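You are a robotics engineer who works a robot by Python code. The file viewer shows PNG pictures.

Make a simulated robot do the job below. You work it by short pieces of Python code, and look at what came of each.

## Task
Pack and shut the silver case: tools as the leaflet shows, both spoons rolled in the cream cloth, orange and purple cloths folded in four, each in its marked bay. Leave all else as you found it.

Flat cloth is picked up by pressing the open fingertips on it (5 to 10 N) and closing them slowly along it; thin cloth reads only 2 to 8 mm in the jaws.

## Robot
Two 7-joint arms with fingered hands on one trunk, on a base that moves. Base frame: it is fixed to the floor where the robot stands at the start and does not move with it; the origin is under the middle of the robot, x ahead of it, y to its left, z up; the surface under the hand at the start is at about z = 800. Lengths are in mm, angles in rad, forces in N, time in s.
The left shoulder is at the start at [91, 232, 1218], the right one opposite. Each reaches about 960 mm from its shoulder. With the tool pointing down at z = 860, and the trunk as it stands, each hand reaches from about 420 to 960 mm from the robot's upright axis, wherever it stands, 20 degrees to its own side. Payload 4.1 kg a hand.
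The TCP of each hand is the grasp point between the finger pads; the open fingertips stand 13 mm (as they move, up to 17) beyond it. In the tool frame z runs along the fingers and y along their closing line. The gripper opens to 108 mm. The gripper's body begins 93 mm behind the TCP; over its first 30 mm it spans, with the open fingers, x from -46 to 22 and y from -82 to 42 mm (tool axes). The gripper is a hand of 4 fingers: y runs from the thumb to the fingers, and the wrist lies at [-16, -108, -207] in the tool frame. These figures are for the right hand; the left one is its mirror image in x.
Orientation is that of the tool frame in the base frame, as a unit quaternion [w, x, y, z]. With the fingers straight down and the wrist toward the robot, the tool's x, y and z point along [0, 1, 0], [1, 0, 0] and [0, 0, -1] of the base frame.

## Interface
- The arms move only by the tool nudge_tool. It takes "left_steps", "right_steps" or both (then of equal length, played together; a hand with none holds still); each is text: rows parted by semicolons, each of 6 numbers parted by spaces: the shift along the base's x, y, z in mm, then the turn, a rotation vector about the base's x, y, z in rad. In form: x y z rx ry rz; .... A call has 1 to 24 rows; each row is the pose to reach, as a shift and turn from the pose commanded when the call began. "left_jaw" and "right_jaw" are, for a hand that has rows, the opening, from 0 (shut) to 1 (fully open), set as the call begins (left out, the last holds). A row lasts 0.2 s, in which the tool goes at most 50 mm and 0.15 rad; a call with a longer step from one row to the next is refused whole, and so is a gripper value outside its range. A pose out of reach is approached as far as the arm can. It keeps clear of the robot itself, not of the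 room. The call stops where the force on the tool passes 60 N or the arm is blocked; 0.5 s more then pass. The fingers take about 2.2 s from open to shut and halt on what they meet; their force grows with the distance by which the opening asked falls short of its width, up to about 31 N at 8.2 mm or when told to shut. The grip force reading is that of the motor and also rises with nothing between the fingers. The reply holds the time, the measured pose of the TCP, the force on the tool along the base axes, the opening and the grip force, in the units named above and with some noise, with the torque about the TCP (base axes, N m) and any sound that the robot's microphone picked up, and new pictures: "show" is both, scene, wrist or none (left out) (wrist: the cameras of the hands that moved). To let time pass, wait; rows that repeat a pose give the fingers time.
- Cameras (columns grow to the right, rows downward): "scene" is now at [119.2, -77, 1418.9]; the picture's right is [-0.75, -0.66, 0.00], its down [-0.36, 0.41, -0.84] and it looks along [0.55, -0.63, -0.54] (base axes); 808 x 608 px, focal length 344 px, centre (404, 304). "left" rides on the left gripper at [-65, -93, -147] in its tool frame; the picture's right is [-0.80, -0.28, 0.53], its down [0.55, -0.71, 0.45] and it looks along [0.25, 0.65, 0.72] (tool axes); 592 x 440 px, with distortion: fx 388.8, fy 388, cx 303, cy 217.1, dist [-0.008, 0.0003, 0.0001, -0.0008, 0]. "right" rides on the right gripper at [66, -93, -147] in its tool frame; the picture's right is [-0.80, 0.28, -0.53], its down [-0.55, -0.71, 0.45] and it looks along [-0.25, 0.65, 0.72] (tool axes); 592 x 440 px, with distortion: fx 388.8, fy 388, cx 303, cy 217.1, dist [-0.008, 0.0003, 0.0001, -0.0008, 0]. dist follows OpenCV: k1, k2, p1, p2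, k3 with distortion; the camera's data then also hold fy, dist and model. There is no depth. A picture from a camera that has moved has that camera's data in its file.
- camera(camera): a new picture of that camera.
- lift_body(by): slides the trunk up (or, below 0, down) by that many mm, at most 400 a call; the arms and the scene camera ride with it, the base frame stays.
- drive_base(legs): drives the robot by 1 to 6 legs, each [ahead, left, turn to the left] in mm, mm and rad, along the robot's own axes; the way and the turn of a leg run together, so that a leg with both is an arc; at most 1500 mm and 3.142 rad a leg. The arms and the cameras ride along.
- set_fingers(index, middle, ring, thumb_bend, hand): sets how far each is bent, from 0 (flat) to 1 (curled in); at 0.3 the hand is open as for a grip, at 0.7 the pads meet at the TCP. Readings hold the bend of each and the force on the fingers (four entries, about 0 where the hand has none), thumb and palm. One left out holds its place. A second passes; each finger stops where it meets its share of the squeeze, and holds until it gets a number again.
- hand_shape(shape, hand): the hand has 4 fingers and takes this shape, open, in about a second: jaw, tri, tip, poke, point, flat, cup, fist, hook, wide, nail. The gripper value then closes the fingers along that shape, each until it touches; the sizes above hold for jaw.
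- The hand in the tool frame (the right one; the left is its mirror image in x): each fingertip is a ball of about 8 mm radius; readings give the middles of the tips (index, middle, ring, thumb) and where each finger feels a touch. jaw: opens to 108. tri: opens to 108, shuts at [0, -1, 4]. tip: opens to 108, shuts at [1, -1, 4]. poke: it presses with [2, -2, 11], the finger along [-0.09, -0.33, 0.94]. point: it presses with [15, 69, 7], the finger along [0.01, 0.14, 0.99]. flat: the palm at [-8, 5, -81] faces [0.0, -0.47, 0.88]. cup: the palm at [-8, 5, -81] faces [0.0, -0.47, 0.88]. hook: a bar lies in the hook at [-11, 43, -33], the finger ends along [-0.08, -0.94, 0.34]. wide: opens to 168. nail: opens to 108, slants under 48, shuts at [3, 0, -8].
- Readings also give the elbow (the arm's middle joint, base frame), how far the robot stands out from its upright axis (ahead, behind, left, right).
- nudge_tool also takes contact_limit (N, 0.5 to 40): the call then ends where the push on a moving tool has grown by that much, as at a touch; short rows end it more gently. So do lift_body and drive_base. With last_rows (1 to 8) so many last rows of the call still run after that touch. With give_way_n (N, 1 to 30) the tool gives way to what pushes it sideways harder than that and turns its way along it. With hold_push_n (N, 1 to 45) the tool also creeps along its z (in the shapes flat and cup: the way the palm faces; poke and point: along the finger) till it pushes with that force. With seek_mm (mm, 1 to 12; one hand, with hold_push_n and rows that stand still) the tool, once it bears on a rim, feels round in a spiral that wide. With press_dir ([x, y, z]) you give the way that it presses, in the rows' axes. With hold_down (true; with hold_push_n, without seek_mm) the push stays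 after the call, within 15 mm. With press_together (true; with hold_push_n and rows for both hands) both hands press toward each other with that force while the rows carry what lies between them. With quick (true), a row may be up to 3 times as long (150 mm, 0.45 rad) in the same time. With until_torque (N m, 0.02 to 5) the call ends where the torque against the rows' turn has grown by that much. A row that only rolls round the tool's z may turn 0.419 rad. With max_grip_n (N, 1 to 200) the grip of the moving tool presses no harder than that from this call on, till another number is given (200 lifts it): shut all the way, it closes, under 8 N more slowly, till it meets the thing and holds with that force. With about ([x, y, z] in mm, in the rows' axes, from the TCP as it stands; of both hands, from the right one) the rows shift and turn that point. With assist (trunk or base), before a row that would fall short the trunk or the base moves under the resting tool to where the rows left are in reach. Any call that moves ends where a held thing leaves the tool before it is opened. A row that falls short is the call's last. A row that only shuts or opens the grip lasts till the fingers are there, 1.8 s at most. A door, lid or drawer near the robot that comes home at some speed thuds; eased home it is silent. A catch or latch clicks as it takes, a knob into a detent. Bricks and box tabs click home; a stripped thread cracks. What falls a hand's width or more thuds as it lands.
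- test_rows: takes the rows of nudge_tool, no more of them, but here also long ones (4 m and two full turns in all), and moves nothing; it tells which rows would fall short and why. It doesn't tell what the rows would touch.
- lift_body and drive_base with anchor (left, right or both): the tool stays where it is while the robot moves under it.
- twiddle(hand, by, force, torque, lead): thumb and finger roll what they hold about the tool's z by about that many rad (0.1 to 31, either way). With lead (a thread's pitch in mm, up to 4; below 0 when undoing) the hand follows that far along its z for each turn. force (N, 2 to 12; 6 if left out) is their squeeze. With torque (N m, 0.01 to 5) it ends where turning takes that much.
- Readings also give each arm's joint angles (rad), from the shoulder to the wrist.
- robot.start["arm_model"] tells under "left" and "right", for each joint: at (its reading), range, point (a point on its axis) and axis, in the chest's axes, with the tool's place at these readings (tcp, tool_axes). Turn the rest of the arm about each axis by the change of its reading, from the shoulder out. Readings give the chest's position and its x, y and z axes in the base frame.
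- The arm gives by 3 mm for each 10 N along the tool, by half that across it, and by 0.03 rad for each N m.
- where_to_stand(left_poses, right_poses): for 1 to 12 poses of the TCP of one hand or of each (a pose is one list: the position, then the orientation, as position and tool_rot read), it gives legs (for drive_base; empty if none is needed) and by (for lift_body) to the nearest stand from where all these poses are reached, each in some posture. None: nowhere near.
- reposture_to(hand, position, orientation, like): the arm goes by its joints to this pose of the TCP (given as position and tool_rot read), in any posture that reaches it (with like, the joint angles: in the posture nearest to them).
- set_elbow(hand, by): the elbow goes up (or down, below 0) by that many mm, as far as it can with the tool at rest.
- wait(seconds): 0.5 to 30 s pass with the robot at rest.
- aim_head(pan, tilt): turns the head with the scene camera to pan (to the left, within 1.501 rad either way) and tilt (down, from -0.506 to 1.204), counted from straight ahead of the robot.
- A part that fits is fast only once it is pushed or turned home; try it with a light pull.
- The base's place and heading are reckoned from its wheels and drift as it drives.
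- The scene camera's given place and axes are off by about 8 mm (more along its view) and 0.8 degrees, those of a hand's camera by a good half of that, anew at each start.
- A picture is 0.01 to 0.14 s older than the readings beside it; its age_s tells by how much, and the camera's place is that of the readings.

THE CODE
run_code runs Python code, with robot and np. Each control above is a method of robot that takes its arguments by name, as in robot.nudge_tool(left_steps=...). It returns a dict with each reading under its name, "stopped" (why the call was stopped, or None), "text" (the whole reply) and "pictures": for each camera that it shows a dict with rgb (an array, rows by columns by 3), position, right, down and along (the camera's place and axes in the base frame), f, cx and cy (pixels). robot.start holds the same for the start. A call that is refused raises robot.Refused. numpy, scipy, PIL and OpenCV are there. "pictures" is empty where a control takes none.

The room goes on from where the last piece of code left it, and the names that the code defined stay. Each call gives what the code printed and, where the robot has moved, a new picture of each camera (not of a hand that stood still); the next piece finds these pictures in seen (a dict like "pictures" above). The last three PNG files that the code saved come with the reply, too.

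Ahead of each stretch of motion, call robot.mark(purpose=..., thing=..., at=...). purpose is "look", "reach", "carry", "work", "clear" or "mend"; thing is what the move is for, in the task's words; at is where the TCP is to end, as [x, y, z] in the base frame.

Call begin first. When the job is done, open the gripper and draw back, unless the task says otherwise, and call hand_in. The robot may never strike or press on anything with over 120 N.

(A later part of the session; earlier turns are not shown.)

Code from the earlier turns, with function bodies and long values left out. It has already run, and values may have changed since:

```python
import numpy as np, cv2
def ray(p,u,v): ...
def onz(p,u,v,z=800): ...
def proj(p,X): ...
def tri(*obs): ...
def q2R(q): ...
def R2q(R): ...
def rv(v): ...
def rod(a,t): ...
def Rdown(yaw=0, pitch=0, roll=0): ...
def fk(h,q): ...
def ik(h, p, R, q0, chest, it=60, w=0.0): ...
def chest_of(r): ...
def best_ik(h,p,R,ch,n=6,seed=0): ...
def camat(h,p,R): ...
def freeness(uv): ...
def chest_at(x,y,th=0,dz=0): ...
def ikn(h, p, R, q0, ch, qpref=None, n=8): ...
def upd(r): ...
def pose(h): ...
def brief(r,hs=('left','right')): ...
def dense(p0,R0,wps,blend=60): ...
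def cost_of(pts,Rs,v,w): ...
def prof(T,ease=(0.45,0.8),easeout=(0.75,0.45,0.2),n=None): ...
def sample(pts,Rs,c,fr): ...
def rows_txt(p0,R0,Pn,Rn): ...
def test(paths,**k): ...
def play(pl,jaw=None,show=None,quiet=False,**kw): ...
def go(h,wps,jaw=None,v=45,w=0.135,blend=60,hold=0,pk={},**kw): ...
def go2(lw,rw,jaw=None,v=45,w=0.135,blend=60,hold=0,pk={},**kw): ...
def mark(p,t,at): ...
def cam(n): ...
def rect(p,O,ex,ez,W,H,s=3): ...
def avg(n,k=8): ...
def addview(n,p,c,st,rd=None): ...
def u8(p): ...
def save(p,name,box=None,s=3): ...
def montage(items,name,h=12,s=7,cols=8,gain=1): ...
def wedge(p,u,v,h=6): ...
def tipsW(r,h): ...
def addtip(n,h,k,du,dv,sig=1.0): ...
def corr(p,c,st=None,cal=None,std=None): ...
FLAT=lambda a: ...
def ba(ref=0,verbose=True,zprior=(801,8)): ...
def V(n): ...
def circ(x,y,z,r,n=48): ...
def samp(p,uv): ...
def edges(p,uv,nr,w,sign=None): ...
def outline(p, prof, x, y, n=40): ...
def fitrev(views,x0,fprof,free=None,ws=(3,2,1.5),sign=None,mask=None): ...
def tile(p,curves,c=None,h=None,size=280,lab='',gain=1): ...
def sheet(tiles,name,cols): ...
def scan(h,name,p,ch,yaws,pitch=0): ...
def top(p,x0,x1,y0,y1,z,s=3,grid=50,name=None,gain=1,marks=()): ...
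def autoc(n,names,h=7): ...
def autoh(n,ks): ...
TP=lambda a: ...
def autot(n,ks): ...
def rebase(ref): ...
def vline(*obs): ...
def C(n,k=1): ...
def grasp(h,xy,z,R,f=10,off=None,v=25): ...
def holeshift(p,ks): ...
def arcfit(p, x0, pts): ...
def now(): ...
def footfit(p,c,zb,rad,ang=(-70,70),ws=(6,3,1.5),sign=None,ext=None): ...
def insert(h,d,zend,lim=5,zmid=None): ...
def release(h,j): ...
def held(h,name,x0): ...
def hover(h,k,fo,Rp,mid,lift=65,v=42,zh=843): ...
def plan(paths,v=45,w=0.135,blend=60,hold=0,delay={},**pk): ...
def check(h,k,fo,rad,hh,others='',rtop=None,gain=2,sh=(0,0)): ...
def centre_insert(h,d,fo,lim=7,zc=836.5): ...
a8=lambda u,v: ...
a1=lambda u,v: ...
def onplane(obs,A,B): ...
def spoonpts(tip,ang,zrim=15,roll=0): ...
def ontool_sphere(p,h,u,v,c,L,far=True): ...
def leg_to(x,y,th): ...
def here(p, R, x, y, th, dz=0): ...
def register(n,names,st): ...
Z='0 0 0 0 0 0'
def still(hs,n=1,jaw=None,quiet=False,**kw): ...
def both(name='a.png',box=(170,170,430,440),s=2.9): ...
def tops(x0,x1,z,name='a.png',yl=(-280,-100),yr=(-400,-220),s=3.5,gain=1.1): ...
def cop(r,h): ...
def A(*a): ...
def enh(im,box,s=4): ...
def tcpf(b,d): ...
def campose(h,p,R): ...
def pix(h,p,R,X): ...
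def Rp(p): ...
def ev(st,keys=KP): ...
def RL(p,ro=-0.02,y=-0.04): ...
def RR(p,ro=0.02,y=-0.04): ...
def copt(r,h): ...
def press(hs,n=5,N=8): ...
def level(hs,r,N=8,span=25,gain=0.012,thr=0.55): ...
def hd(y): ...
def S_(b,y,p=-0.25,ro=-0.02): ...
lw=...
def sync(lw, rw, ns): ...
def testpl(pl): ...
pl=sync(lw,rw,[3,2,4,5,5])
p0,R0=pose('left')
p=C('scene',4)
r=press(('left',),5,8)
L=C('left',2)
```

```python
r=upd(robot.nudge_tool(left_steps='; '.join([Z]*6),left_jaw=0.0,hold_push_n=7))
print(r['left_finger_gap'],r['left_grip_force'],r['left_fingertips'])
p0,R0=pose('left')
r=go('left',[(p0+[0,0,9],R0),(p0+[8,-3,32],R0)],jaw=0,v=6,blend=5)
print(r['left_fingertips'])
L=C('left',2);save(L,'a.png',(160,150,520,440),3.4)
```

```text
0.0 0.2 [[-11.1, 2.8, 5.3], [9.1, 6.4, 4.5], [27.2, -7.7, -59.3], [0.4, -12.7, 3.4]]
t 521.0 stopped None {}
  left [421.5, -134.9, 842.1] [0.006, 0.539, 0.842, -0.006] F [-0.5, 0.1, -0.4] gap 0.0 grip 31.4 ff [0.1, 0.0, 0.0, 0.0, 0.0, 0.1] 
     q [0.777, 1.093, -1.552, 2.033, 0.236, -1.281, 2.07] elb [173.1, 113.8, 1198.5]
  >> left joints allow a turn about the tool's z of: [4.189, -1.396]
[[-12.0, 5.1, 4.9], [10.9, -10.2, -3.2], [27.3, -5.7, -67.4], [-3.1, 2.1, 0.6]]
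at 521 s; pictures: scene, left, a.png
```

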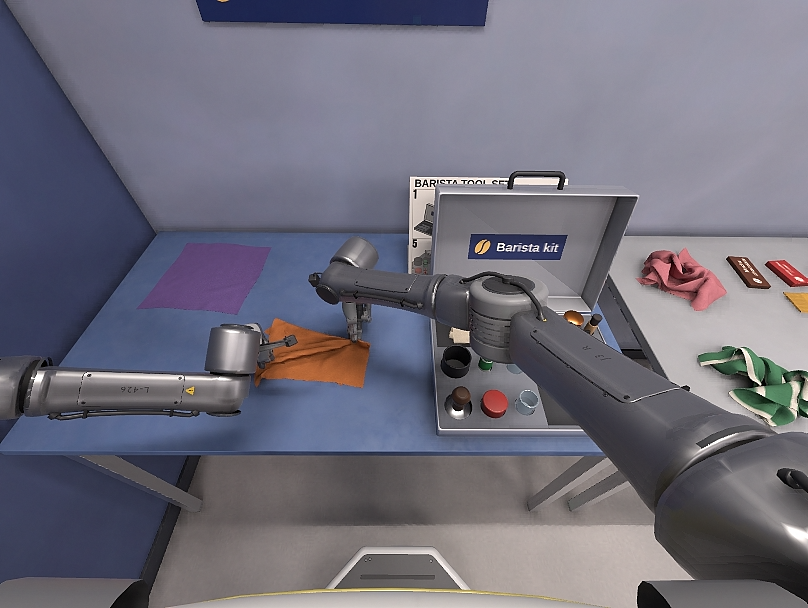

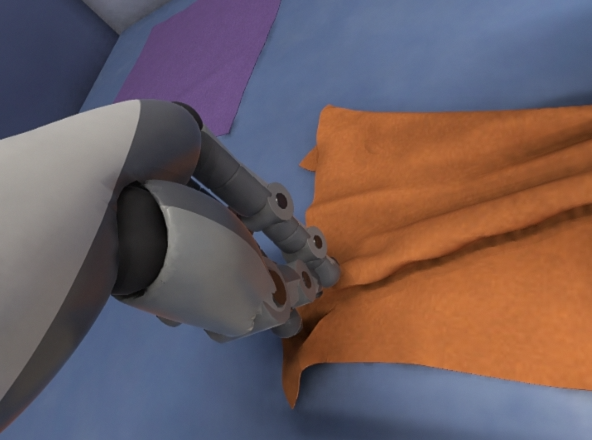

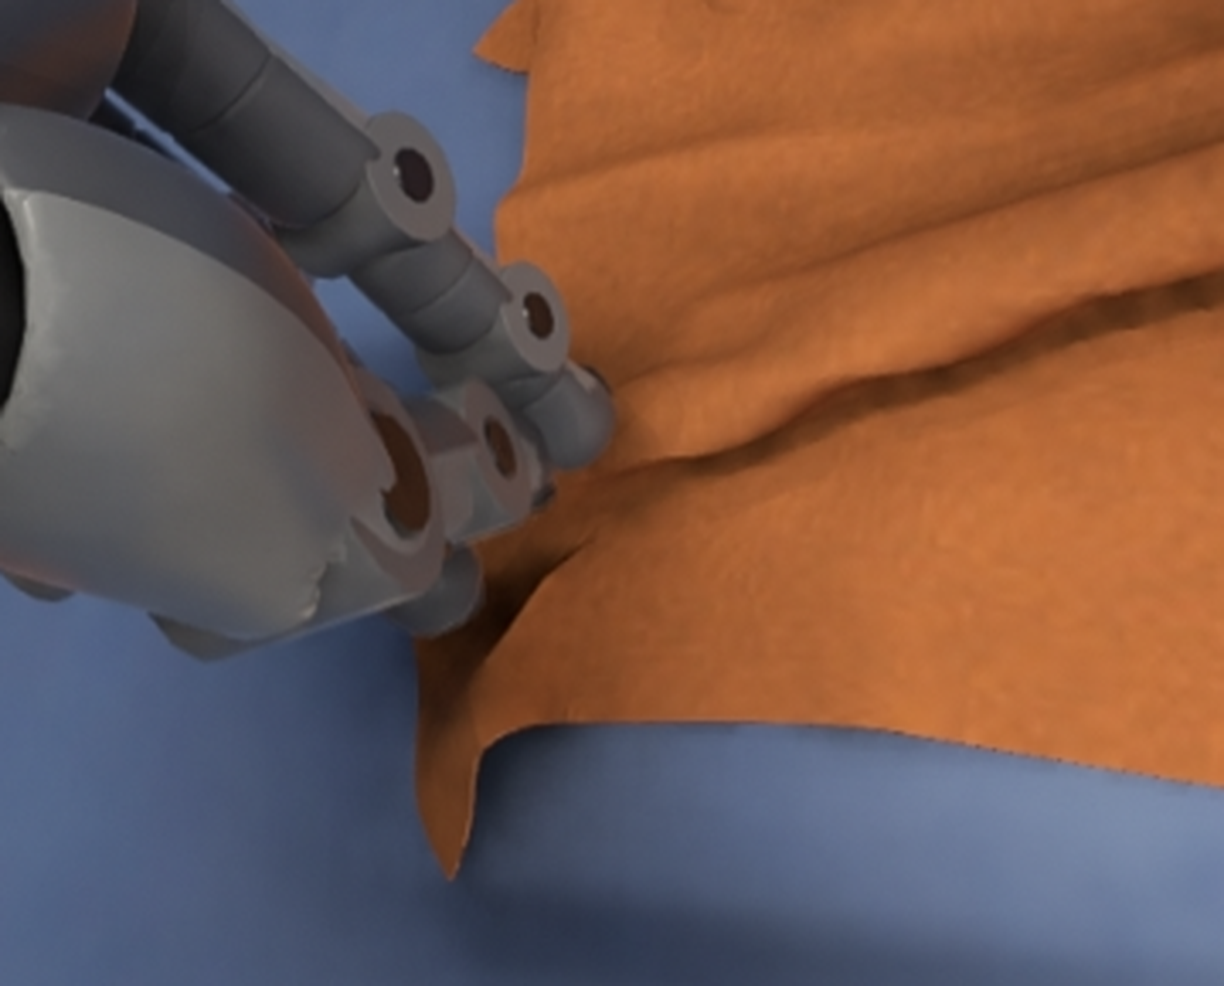

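```python
r=still(('left',),3,jaw=0.42,quiet=True);print(r['left_fingertips'])
L=C('left',3)
top(L,360,560,-260,-60,804,5,grid=20,name='b.png',gain=1.25)
```

```text
[[-9.2, 29.7, 4.0], [8.2, 29.8, 4.2], [26.9, -7.5, -59.9], [2.8, -30.7, 3.1]]
at 525 s; pictures: scene, left, b.png
```

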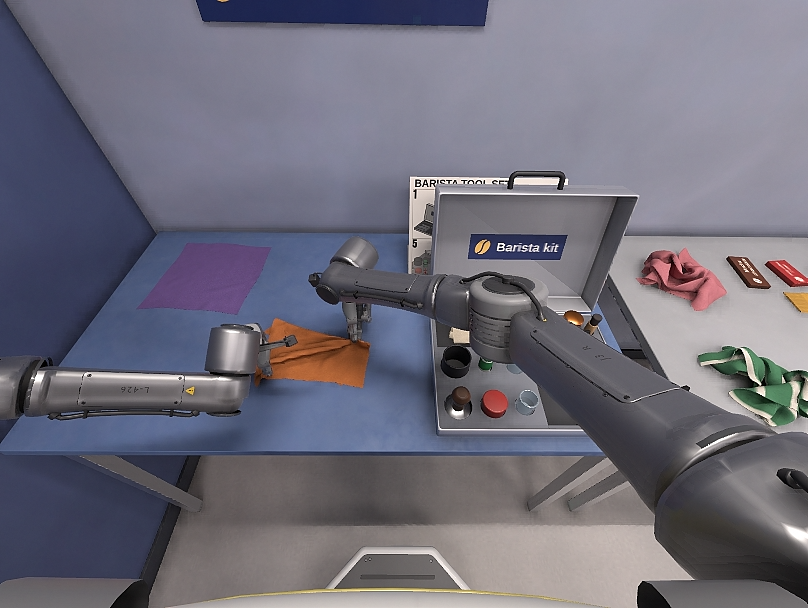

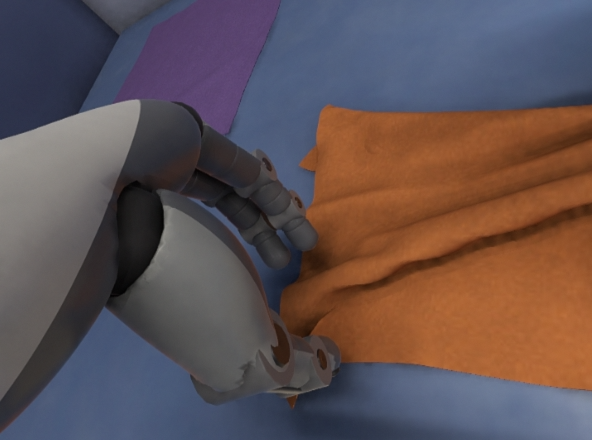

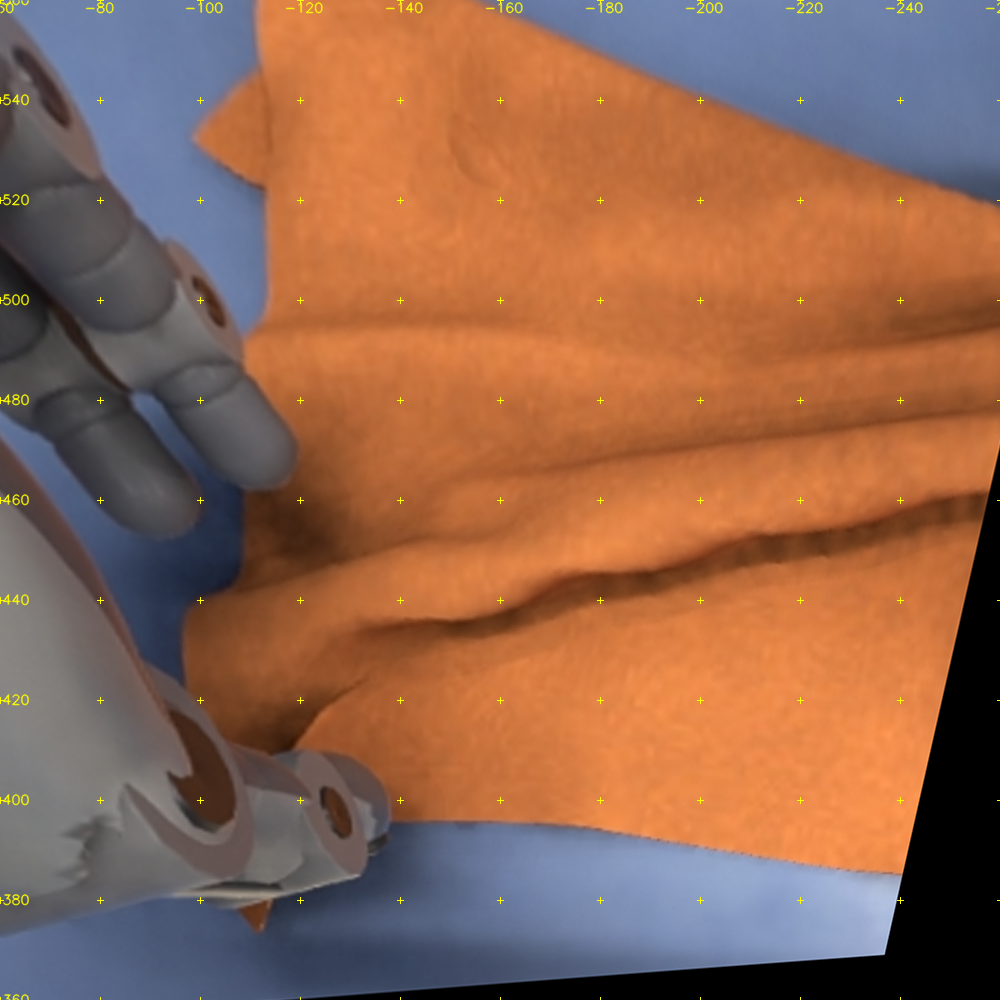

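```python
L1=L
def two(T0,I0):
    v=A(*I0)-A(*T0);D=np.linalg.norm(v);s2=np.sqrt(D*D-11.5**2);yaw=np.arctan2(v[1],v[0])+np.arctan2(11.5,s2)
    h=hd(yaw)[:2];l=A(-h[1],h[0]);P=A(*T0)+h*(s2/2+0.5)-2.5*l
    return P,yaw,(s2-16)/108
P,yw,op=two((470,-122),(530,-105));print(P,yw,op)
wps=[(A(P[0],P[1],836),Rdown(yw,0.035,0.1))]
t=test({'left':wps+[(A(P[0],P[1],814),Rdown(yw,0.035,0.1))]},v=25)
mark('mend','orange cloth (slide the tucked corner out)',(P[0],P[1],814))
r=go('left',wps,jaw=op,v=25)
print(r['left_fingertips'])
L=C('left',3)
top(L,430,610,-220,-40,804,5.5,grid=20,name='b.png',gain=1.25)
save(L,'a.png',(160,120,520,440),3.4)
```

```text
[ 499.   -110.37] 0.46156613351421605 0.4193734473148549
7 rows; every row is in reach
t 527.0 stopped None {}
  left [500.3, -110.6, 836.3] [-0.03, 0.526, 0.849, 0.039] F [-0.2, 0.2, -0.7] gap 45.2 grip 0.0 ff [0.0, 0.0, 0.0, 0.1, 0.0, 0.0] 
     q [0.881, 0.99, -1.557, 1.777, 0.361, -1.26, 1.937] elb [211.8, 77.8, 1197.7]
  >> left joints allow a turn about the tool's z of: [4.712, -0.698]
[[-9.2, 29.7, 4.0], [8.2, 29.8, 4.2], [26.9, -7.5, -59.9], [2.8, -30.7, 3.1]]
at 527 s; pictures: scene, left, b.png, a.png
```

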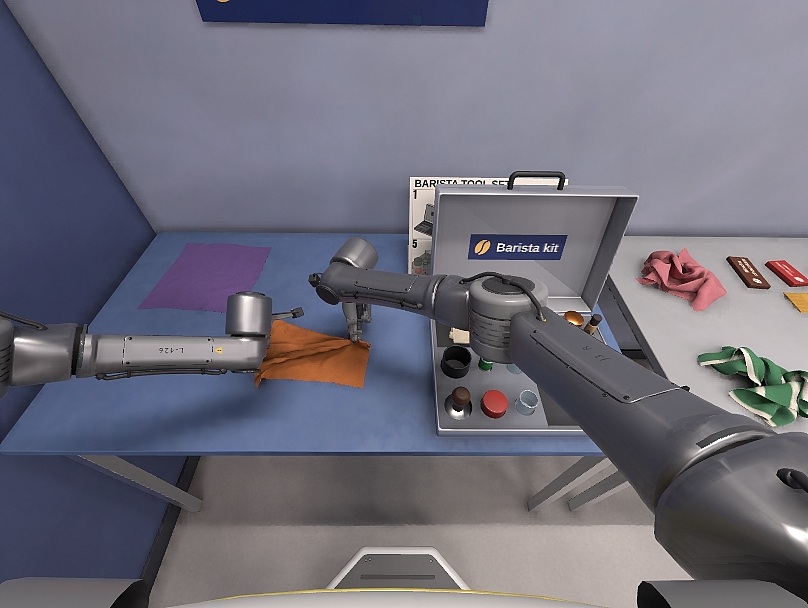

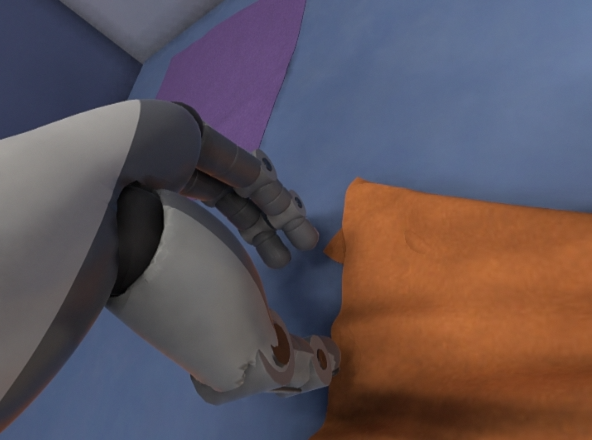

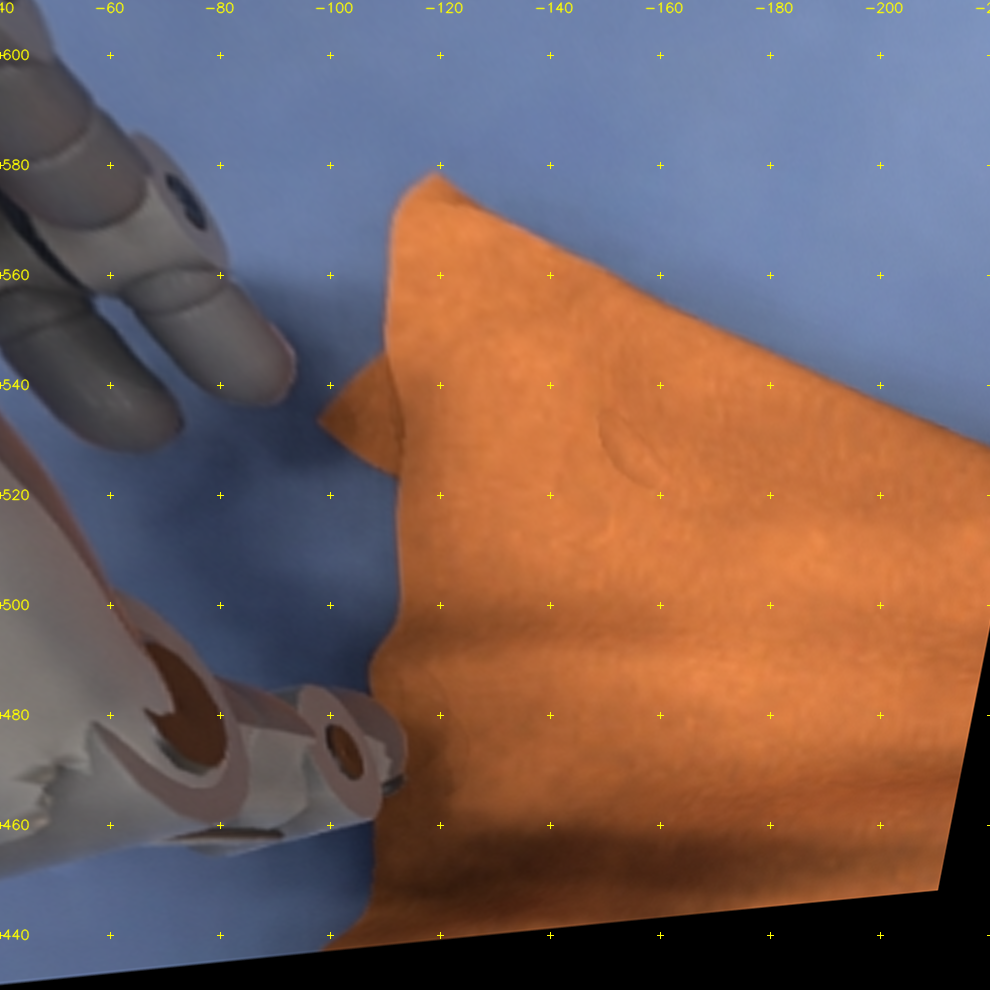

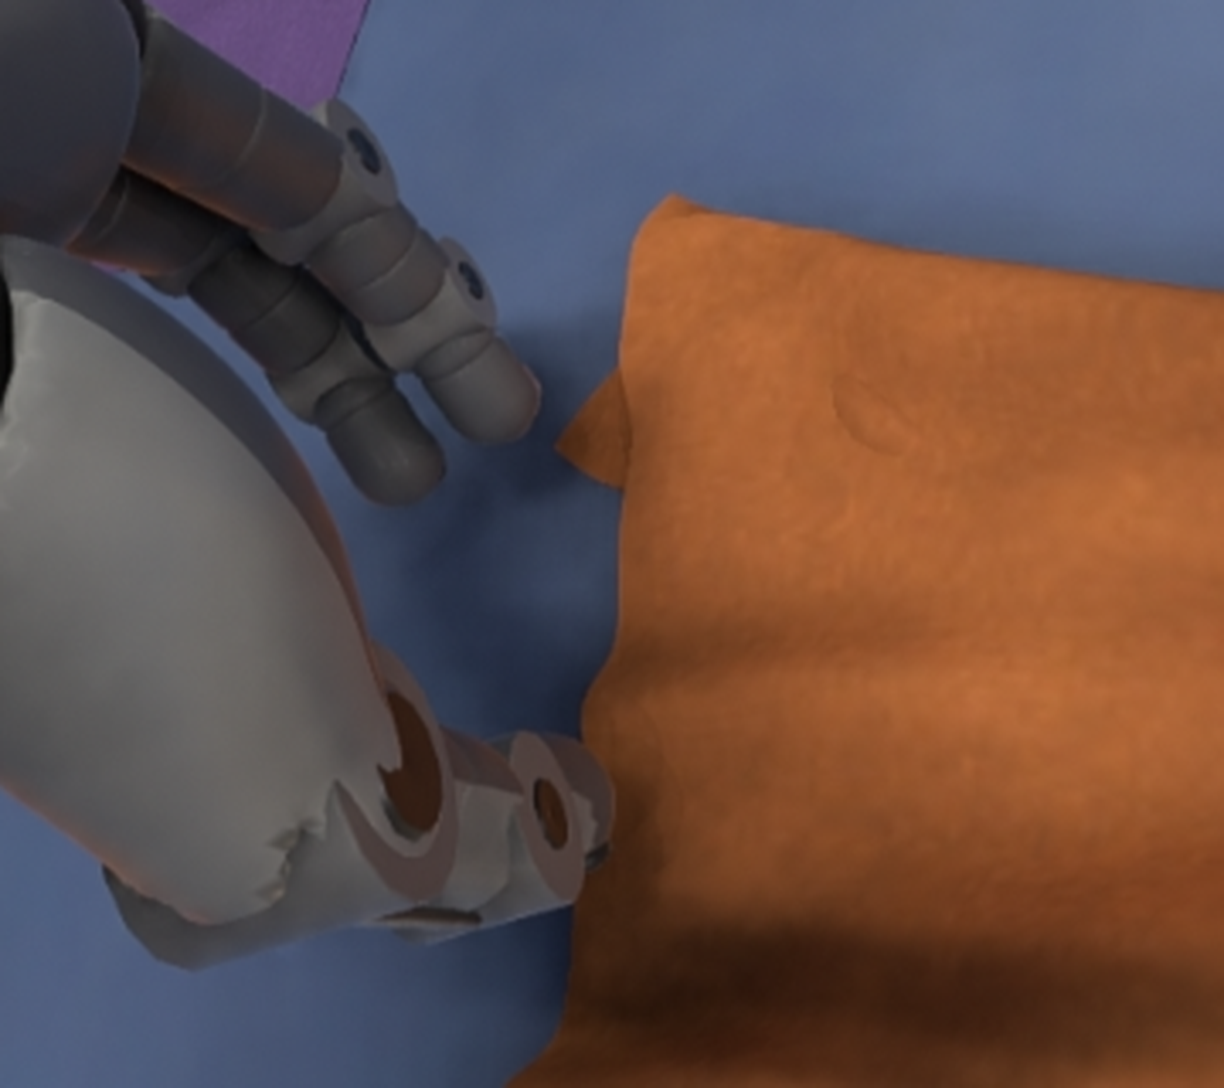

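```python
r=go('left',[(A(501.8,-110.2,816.5),Rdown(yw,0.035,0.1))],v=12,quiet=True)
r=press(('left',),4,4)
L=C('left',2);save(L,'a.png',(160,120,520,440),3.4)
```

```text
left [500.3, -109.9, 812.9] [-39.3  -0.5   3.9] [[-9.2, 29.7, 4.0], [8.2, 29.8, 4.2], [26.9, -7.5, -59.9], [1.3, -29.8, 3.5]]
at 530 s; pictures: scene, left, a.png
```

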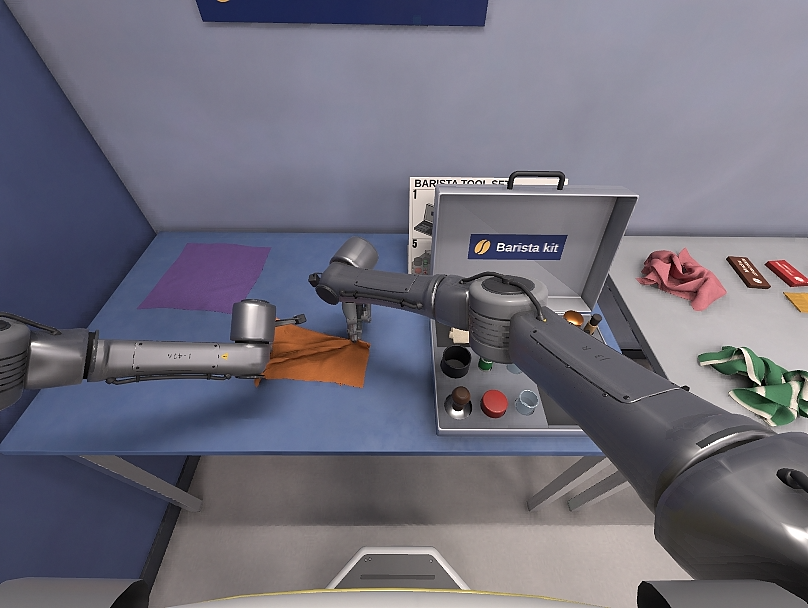

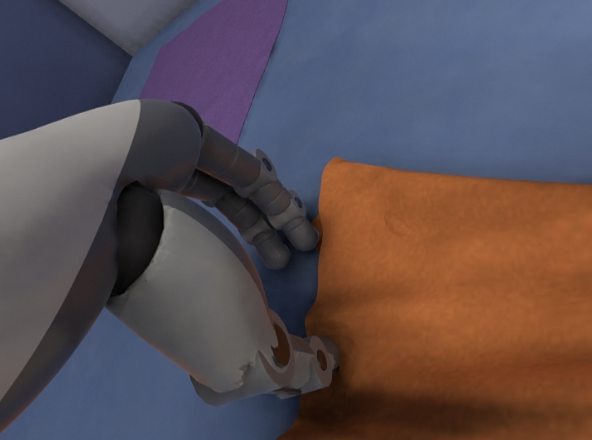

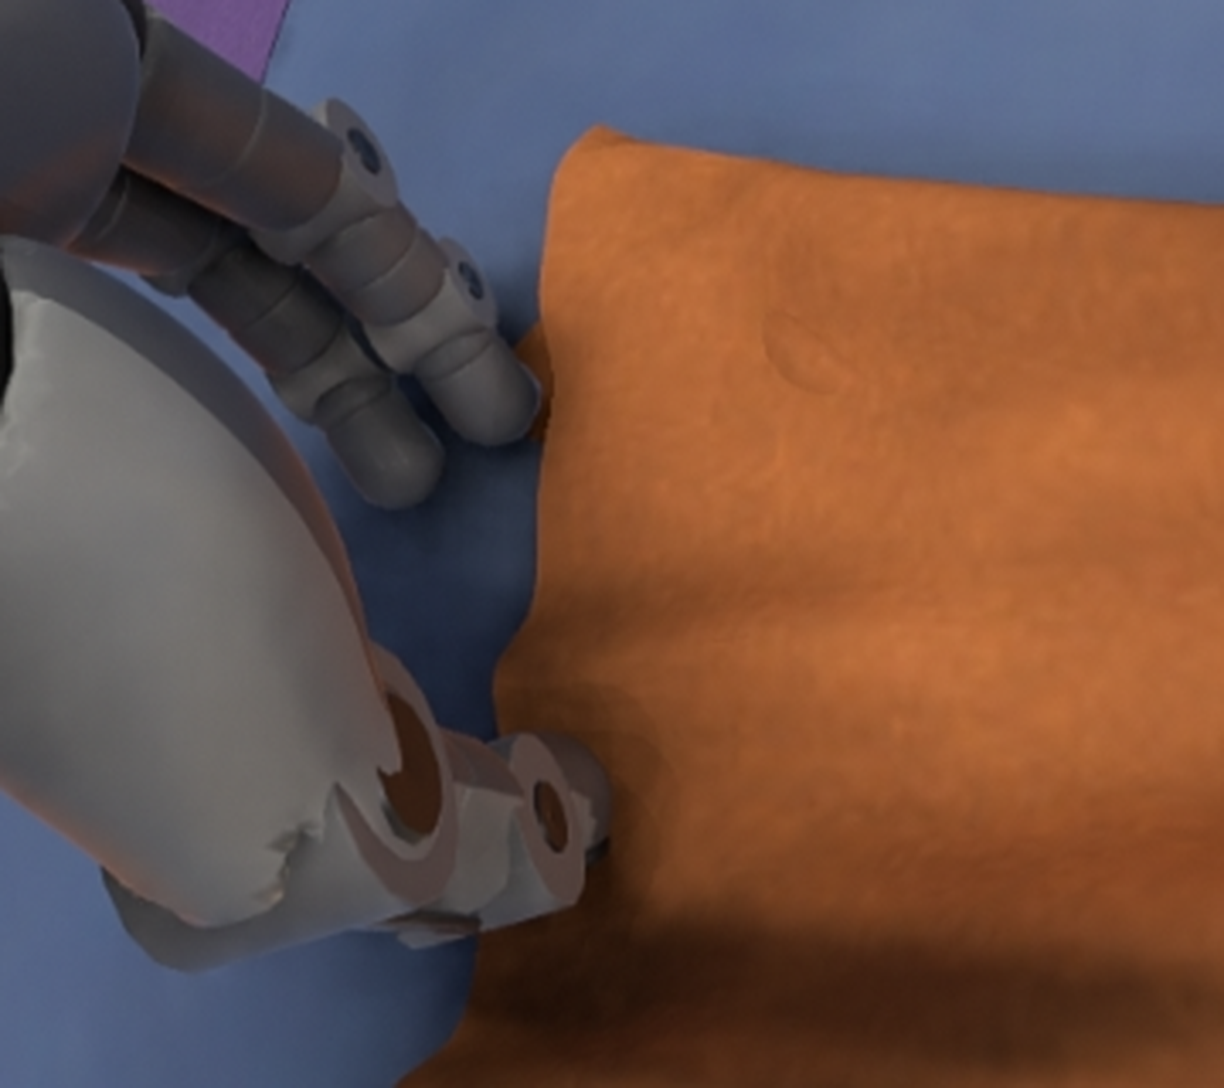

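```python
r=level(('left',),r,N=5,gain=0.026)
c=copt(r,'left')[0]
if c>-22:
    p0,R0=pose('left');T0=(p0+R0@A(*r['left_fingertips'][3]))[:2];I0=(p0+R0@A(*r['left_fingertips'][0]))[:2];print(T0,I0)
    P0,y0,o0=two(T0,I0);rows=[]
    for f in (0.25,0.5,0.72,0.92,1,1):
        Pk,yk,ok=two(T0,I0+f*A(58,-3));rows.append('%.2f %.2f 0 0 0 %.4f'%(*(Pk-P0),yk-y0))
    print(rows,ok)
    r=upd(robot.nudge_tool(left_steps='; '.join(rows),left_jaw=float(ok),hold_push_n=5))
    brief(r,('left',));print(r['left_fingertips'],np.round(copt(r,'left')[:3],1))
L=C('left',3)
top(L,430,630,-240,-40,804,5,grid=20,name='b.png',gain=1.25)
```

```text
left [501.6, -110.3, 812.7] [ 22.2 -15.1   4.7] [[-7.8, 28.8, 4.0], [8.2, 29.8, 4.2], [26.9, -7.5, -59.9], [3.5, -32.3, 2.9]]
[ 471.03 -121.25] [ 530.73 -104.05]
['7.56 -0.29 0 0 0 -0.0966', '15.02 -0.63 0 0 0 -0.1635', '21.54 -0.94 0 0 0 -0.2071', '27.45 -1.23 0 0 0 -0.2386', '29.80 -1.35 0 0 0 -0.2494', '29.80 -1.35 0 0 0 -0.2494'] 0.9444423599446204
t 532.5 stopped None {}
  left [531.5, -112.2, 811.3] [-0.036, 0.627, 0.777, 0.042] F [-0.3, 0.4, 4.4] gap 106.2 grip 16.2 ff [1.0, 0.3, 0.1, 0.0, 0.1, 0.0] 
     q [0.895, 0.967, -1.602, 1.625, 0.321, -0.988, 1.747] elb [217.7, 70.0, 1190.7]
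  >> left joints allow a turn about the tool's z of: [2.269, -0.873]
[[-9.0, 56.8, 4.9], [9.1, 61.8, 3.9], [26.9, -7.5, -59.9], [7.4, -58.3, 2.1]] [-16.8   4.8   4.4]
at 533 s; pictures: scene, left, b.png
```

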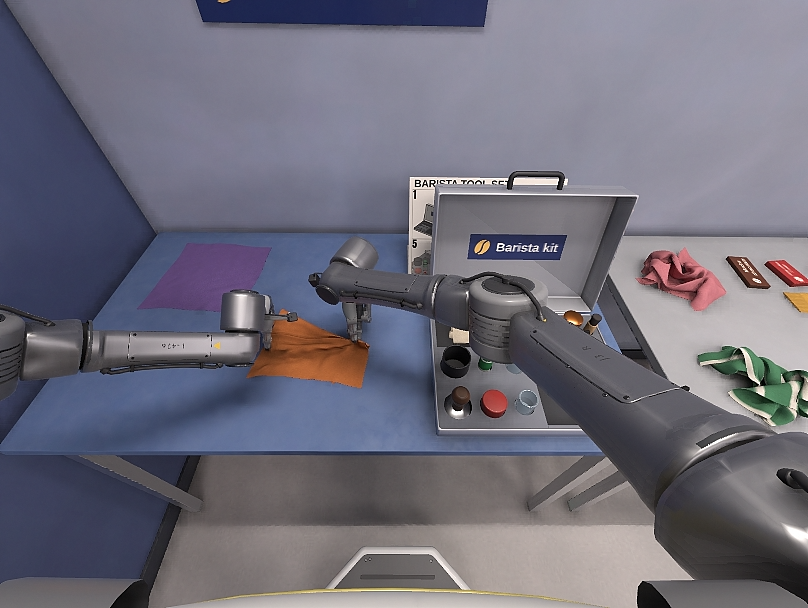

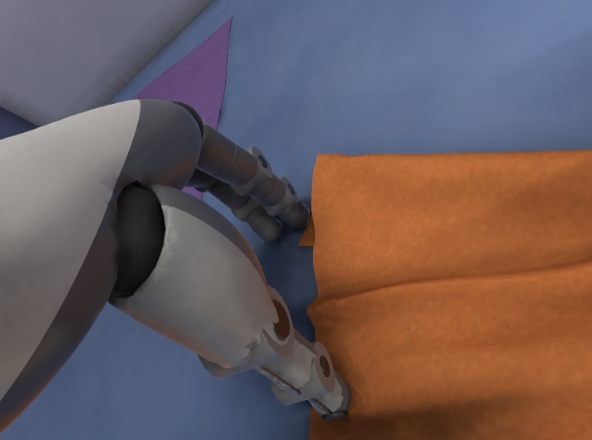

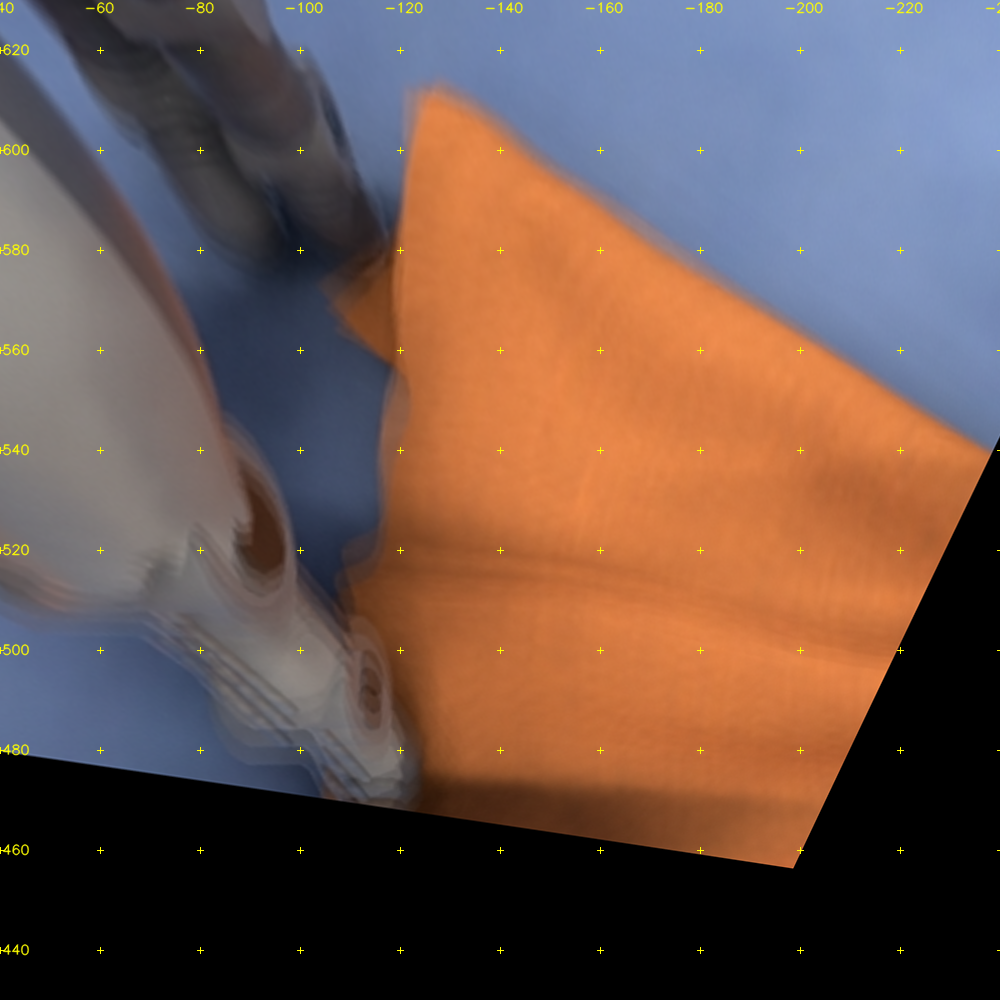

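```python
L=C('left',1);save(L,'a.png',None,2)
top(L,430,630,-240,-40,804,5,grid=20,name='b.png',gain=1.25)
p=C('scene',3);top(p,340,640,-430,-60,804,3.2,grid=20,name='c.png',gain=1.25)
r=upd(robot.camera(camera='left'));print(r.get('left_fingertips'),r.get('left_position'),r.get('left_grip_force'))
```

```text
None None None
at 533 s; pictures: a.png, b.png, c.png
```

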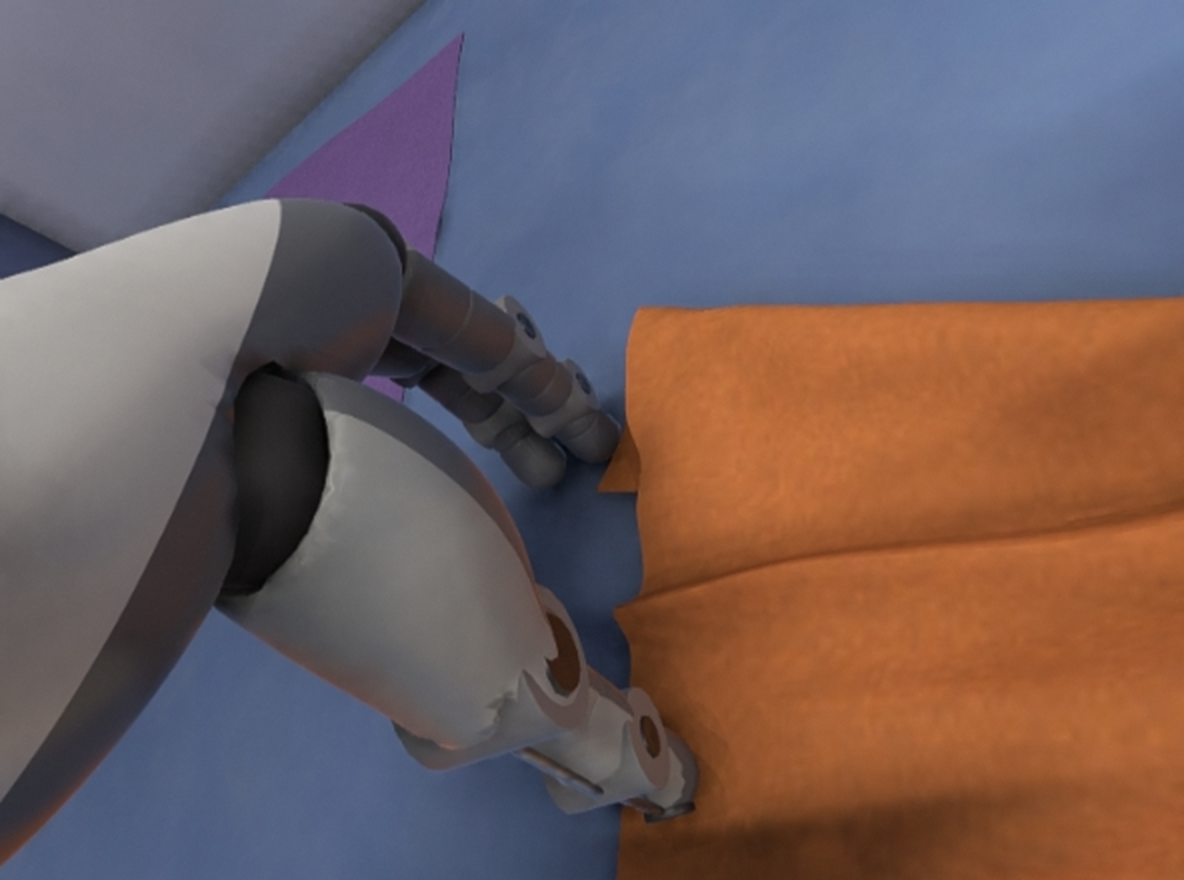

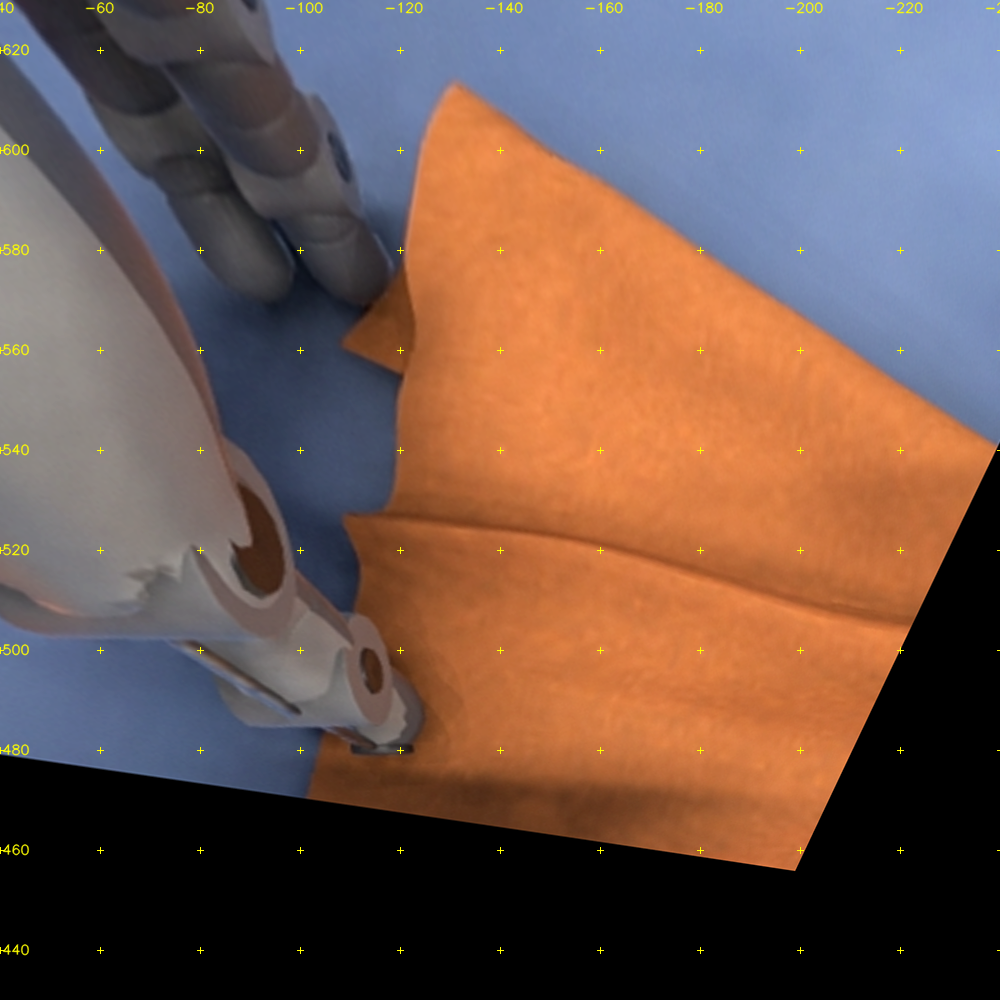

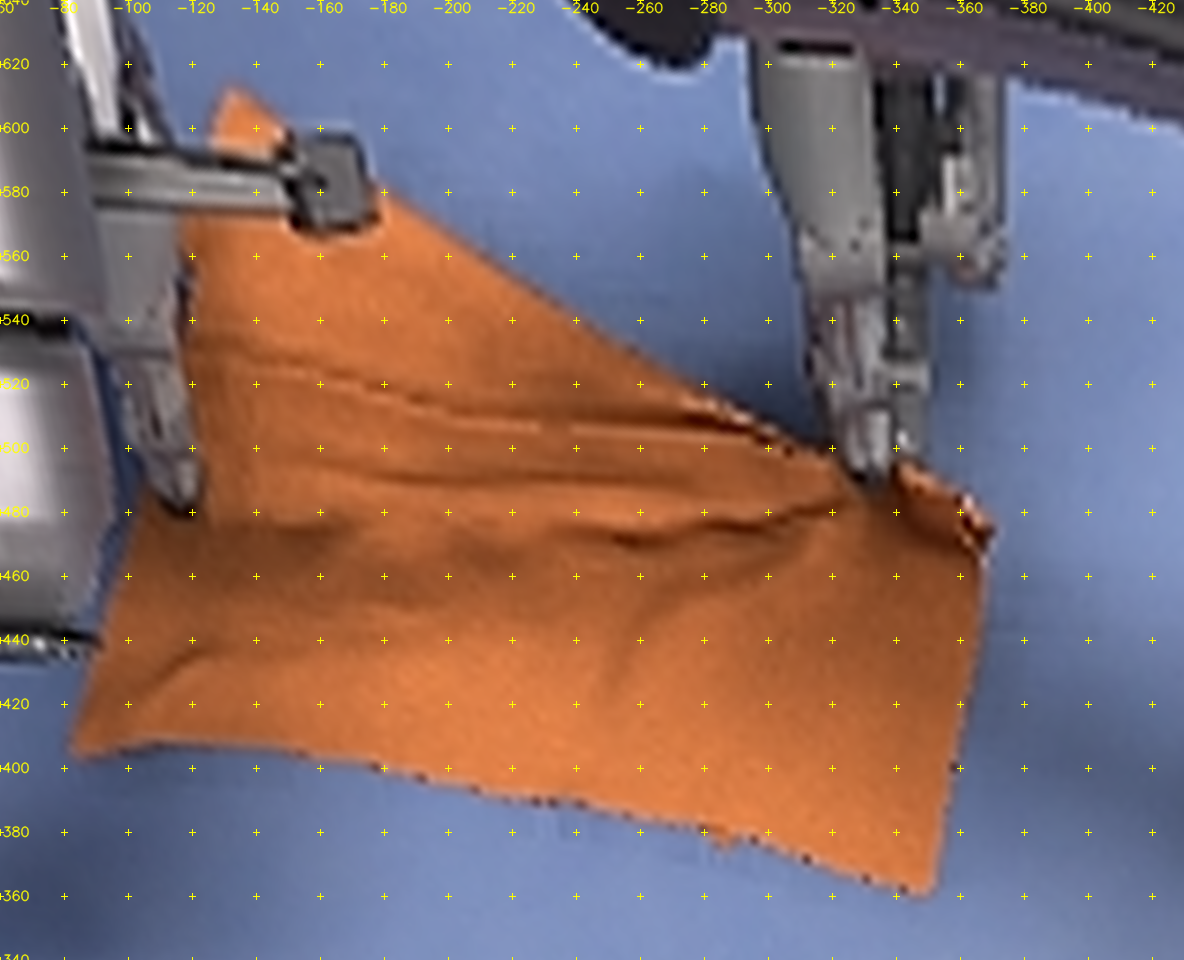

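```python
mark('mend','orange cloth (take the middle line again)',(527,-146,813))
p0,R0=pose('left')
r=go('left',[(p0+[0,0,20],R0)],v=10,quiet=True)
r=go('left',[(A(526,-144,836),Rdown(-0.16,0.0,-0.02))],jaw=0.31,v=14,hold=2)
print(r['left_fingertips'])
L=C('left',3)
top(L,430,630,-260,-60,804,5,grid=20,name='b.png',gain=1.25)
```

```text
t 534.2 stopped stopped in row 4 (left hand): the held thing left the tool; the commanded pose is now the measured one {}
  left [530.6, -110.5, 820.1] [-0.038, 0.628, 0.777, 0.038] F [-0.1, 0.6, 0.2] gap 101.9 grip 0.0 ff [0.0, 0.0, 0.0, 0.1, 0.0, 0.0] 
     q [0.901, 0.984, -1.592, 1.653, 0.339, -1.0, 1.733] elb [218.1, 75.0, 1198.0]
  >> left joints allow a turn about the tool's z of: [2.269, -0.873]
  >> stopped in row 4 (left hand): the held thing left the tool; the commanded pose is now the measured one
t 536.3 stopped None {}
  left [526.4, -144.7, 836.1] [0.008, 0.761, 0.649, -0.007] F [0.6, 0.8, 0.1] gap 34.6 grip 0.0 ff [0.0, 0.0, 0.1, 0.0, 0.0, 0.0] 
     q [0.927, 1.066, -1.628, 1.679, 0.312, -0.618, 1.545] elb [206.1, 95.0, 1221.0]
  >> left joints allow a turn about the tool's z of: [2.094, -1.222]
[[-9.6, 24.3, 3.1], [8.8, 24.6, 3.6], [27.5, -8.9, -60.5], [2.4, -25.0, 2.6]]
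at 536 s; pictures: scene, left, b.png
```

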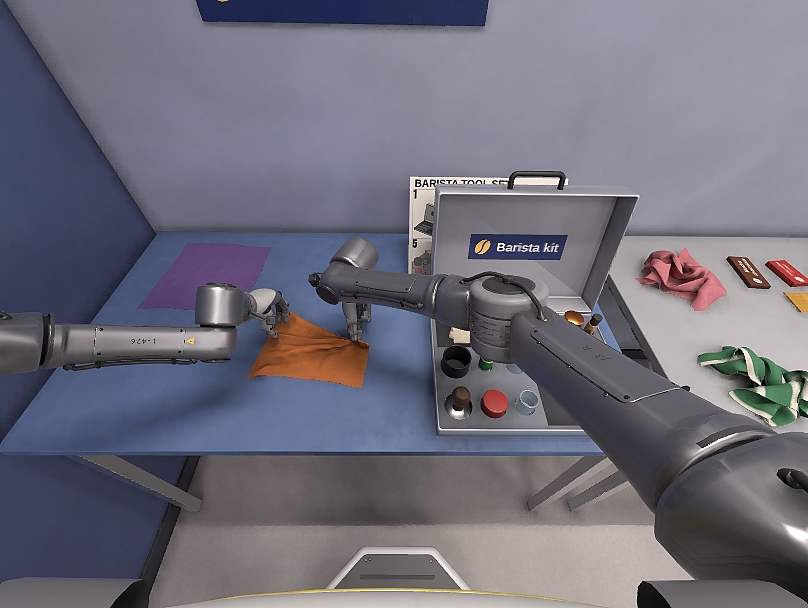

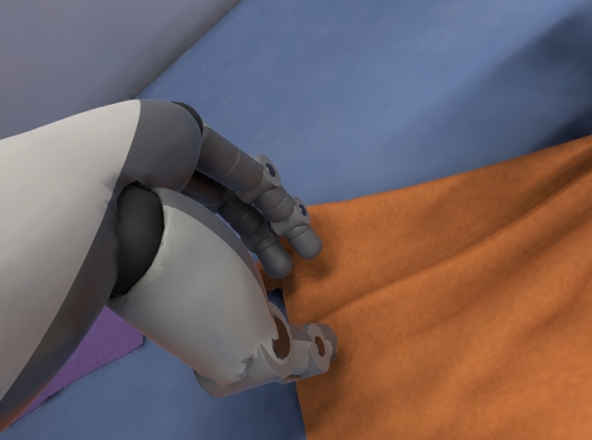

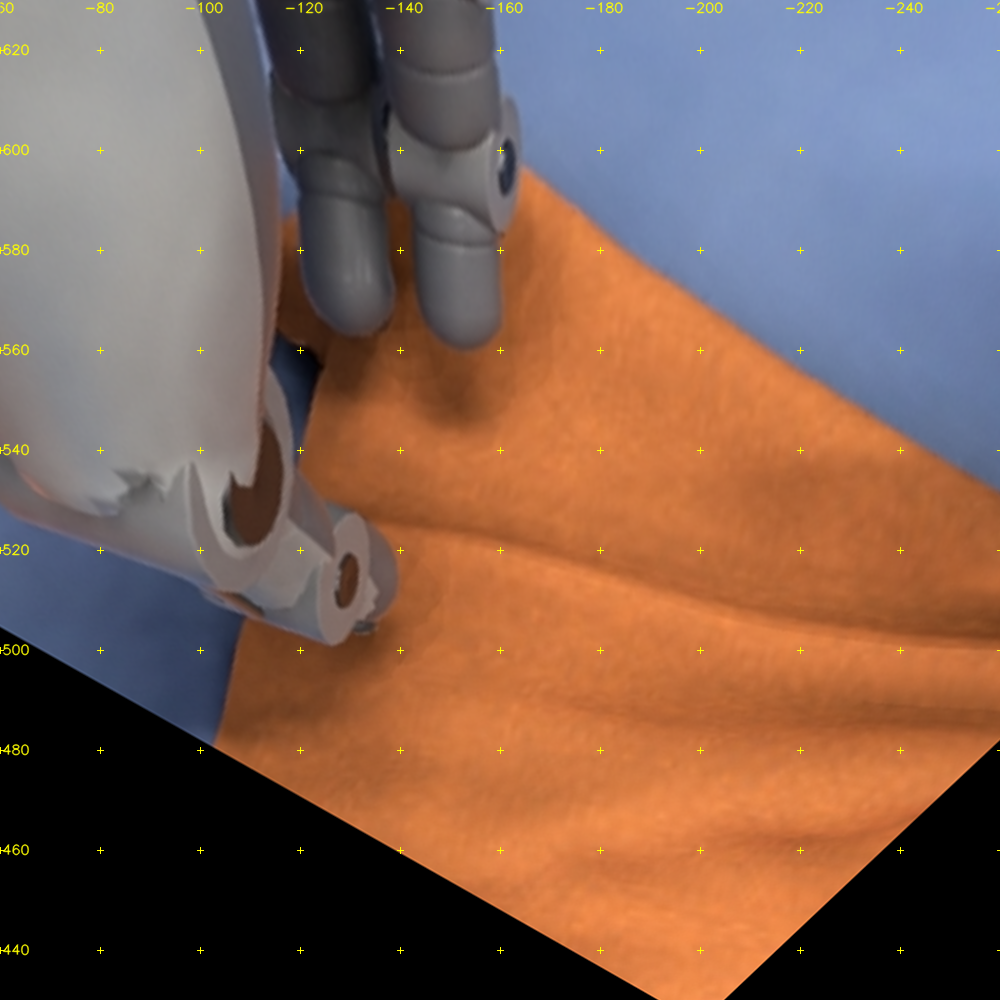

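```python
r=go('left',[(A(525.5,-146,817.3),Rdown(-0.22,0.005,-0.02))],v=12,quiet=True)
r=press(('left',),5,8);print(r['left_finger forces'],r['left_grip_force'])
L=C('left',2);save(L,'a.png',(160,150,520,440),3.4)
```

```text
left [526.7, -146.7, 813.4] [-13.4   2.8  10. ] [[-9.4, 23.6, 4.5], [8.8, 24.6, 3.6], [27.5, -8.9, -60.5], [2.4, -25.0, 2.6]]
[0.0, 0.1, 0.0, 0.0, 3.2, 0.1] 0.0
at 539 s; pictures: scene, left, a.png
```

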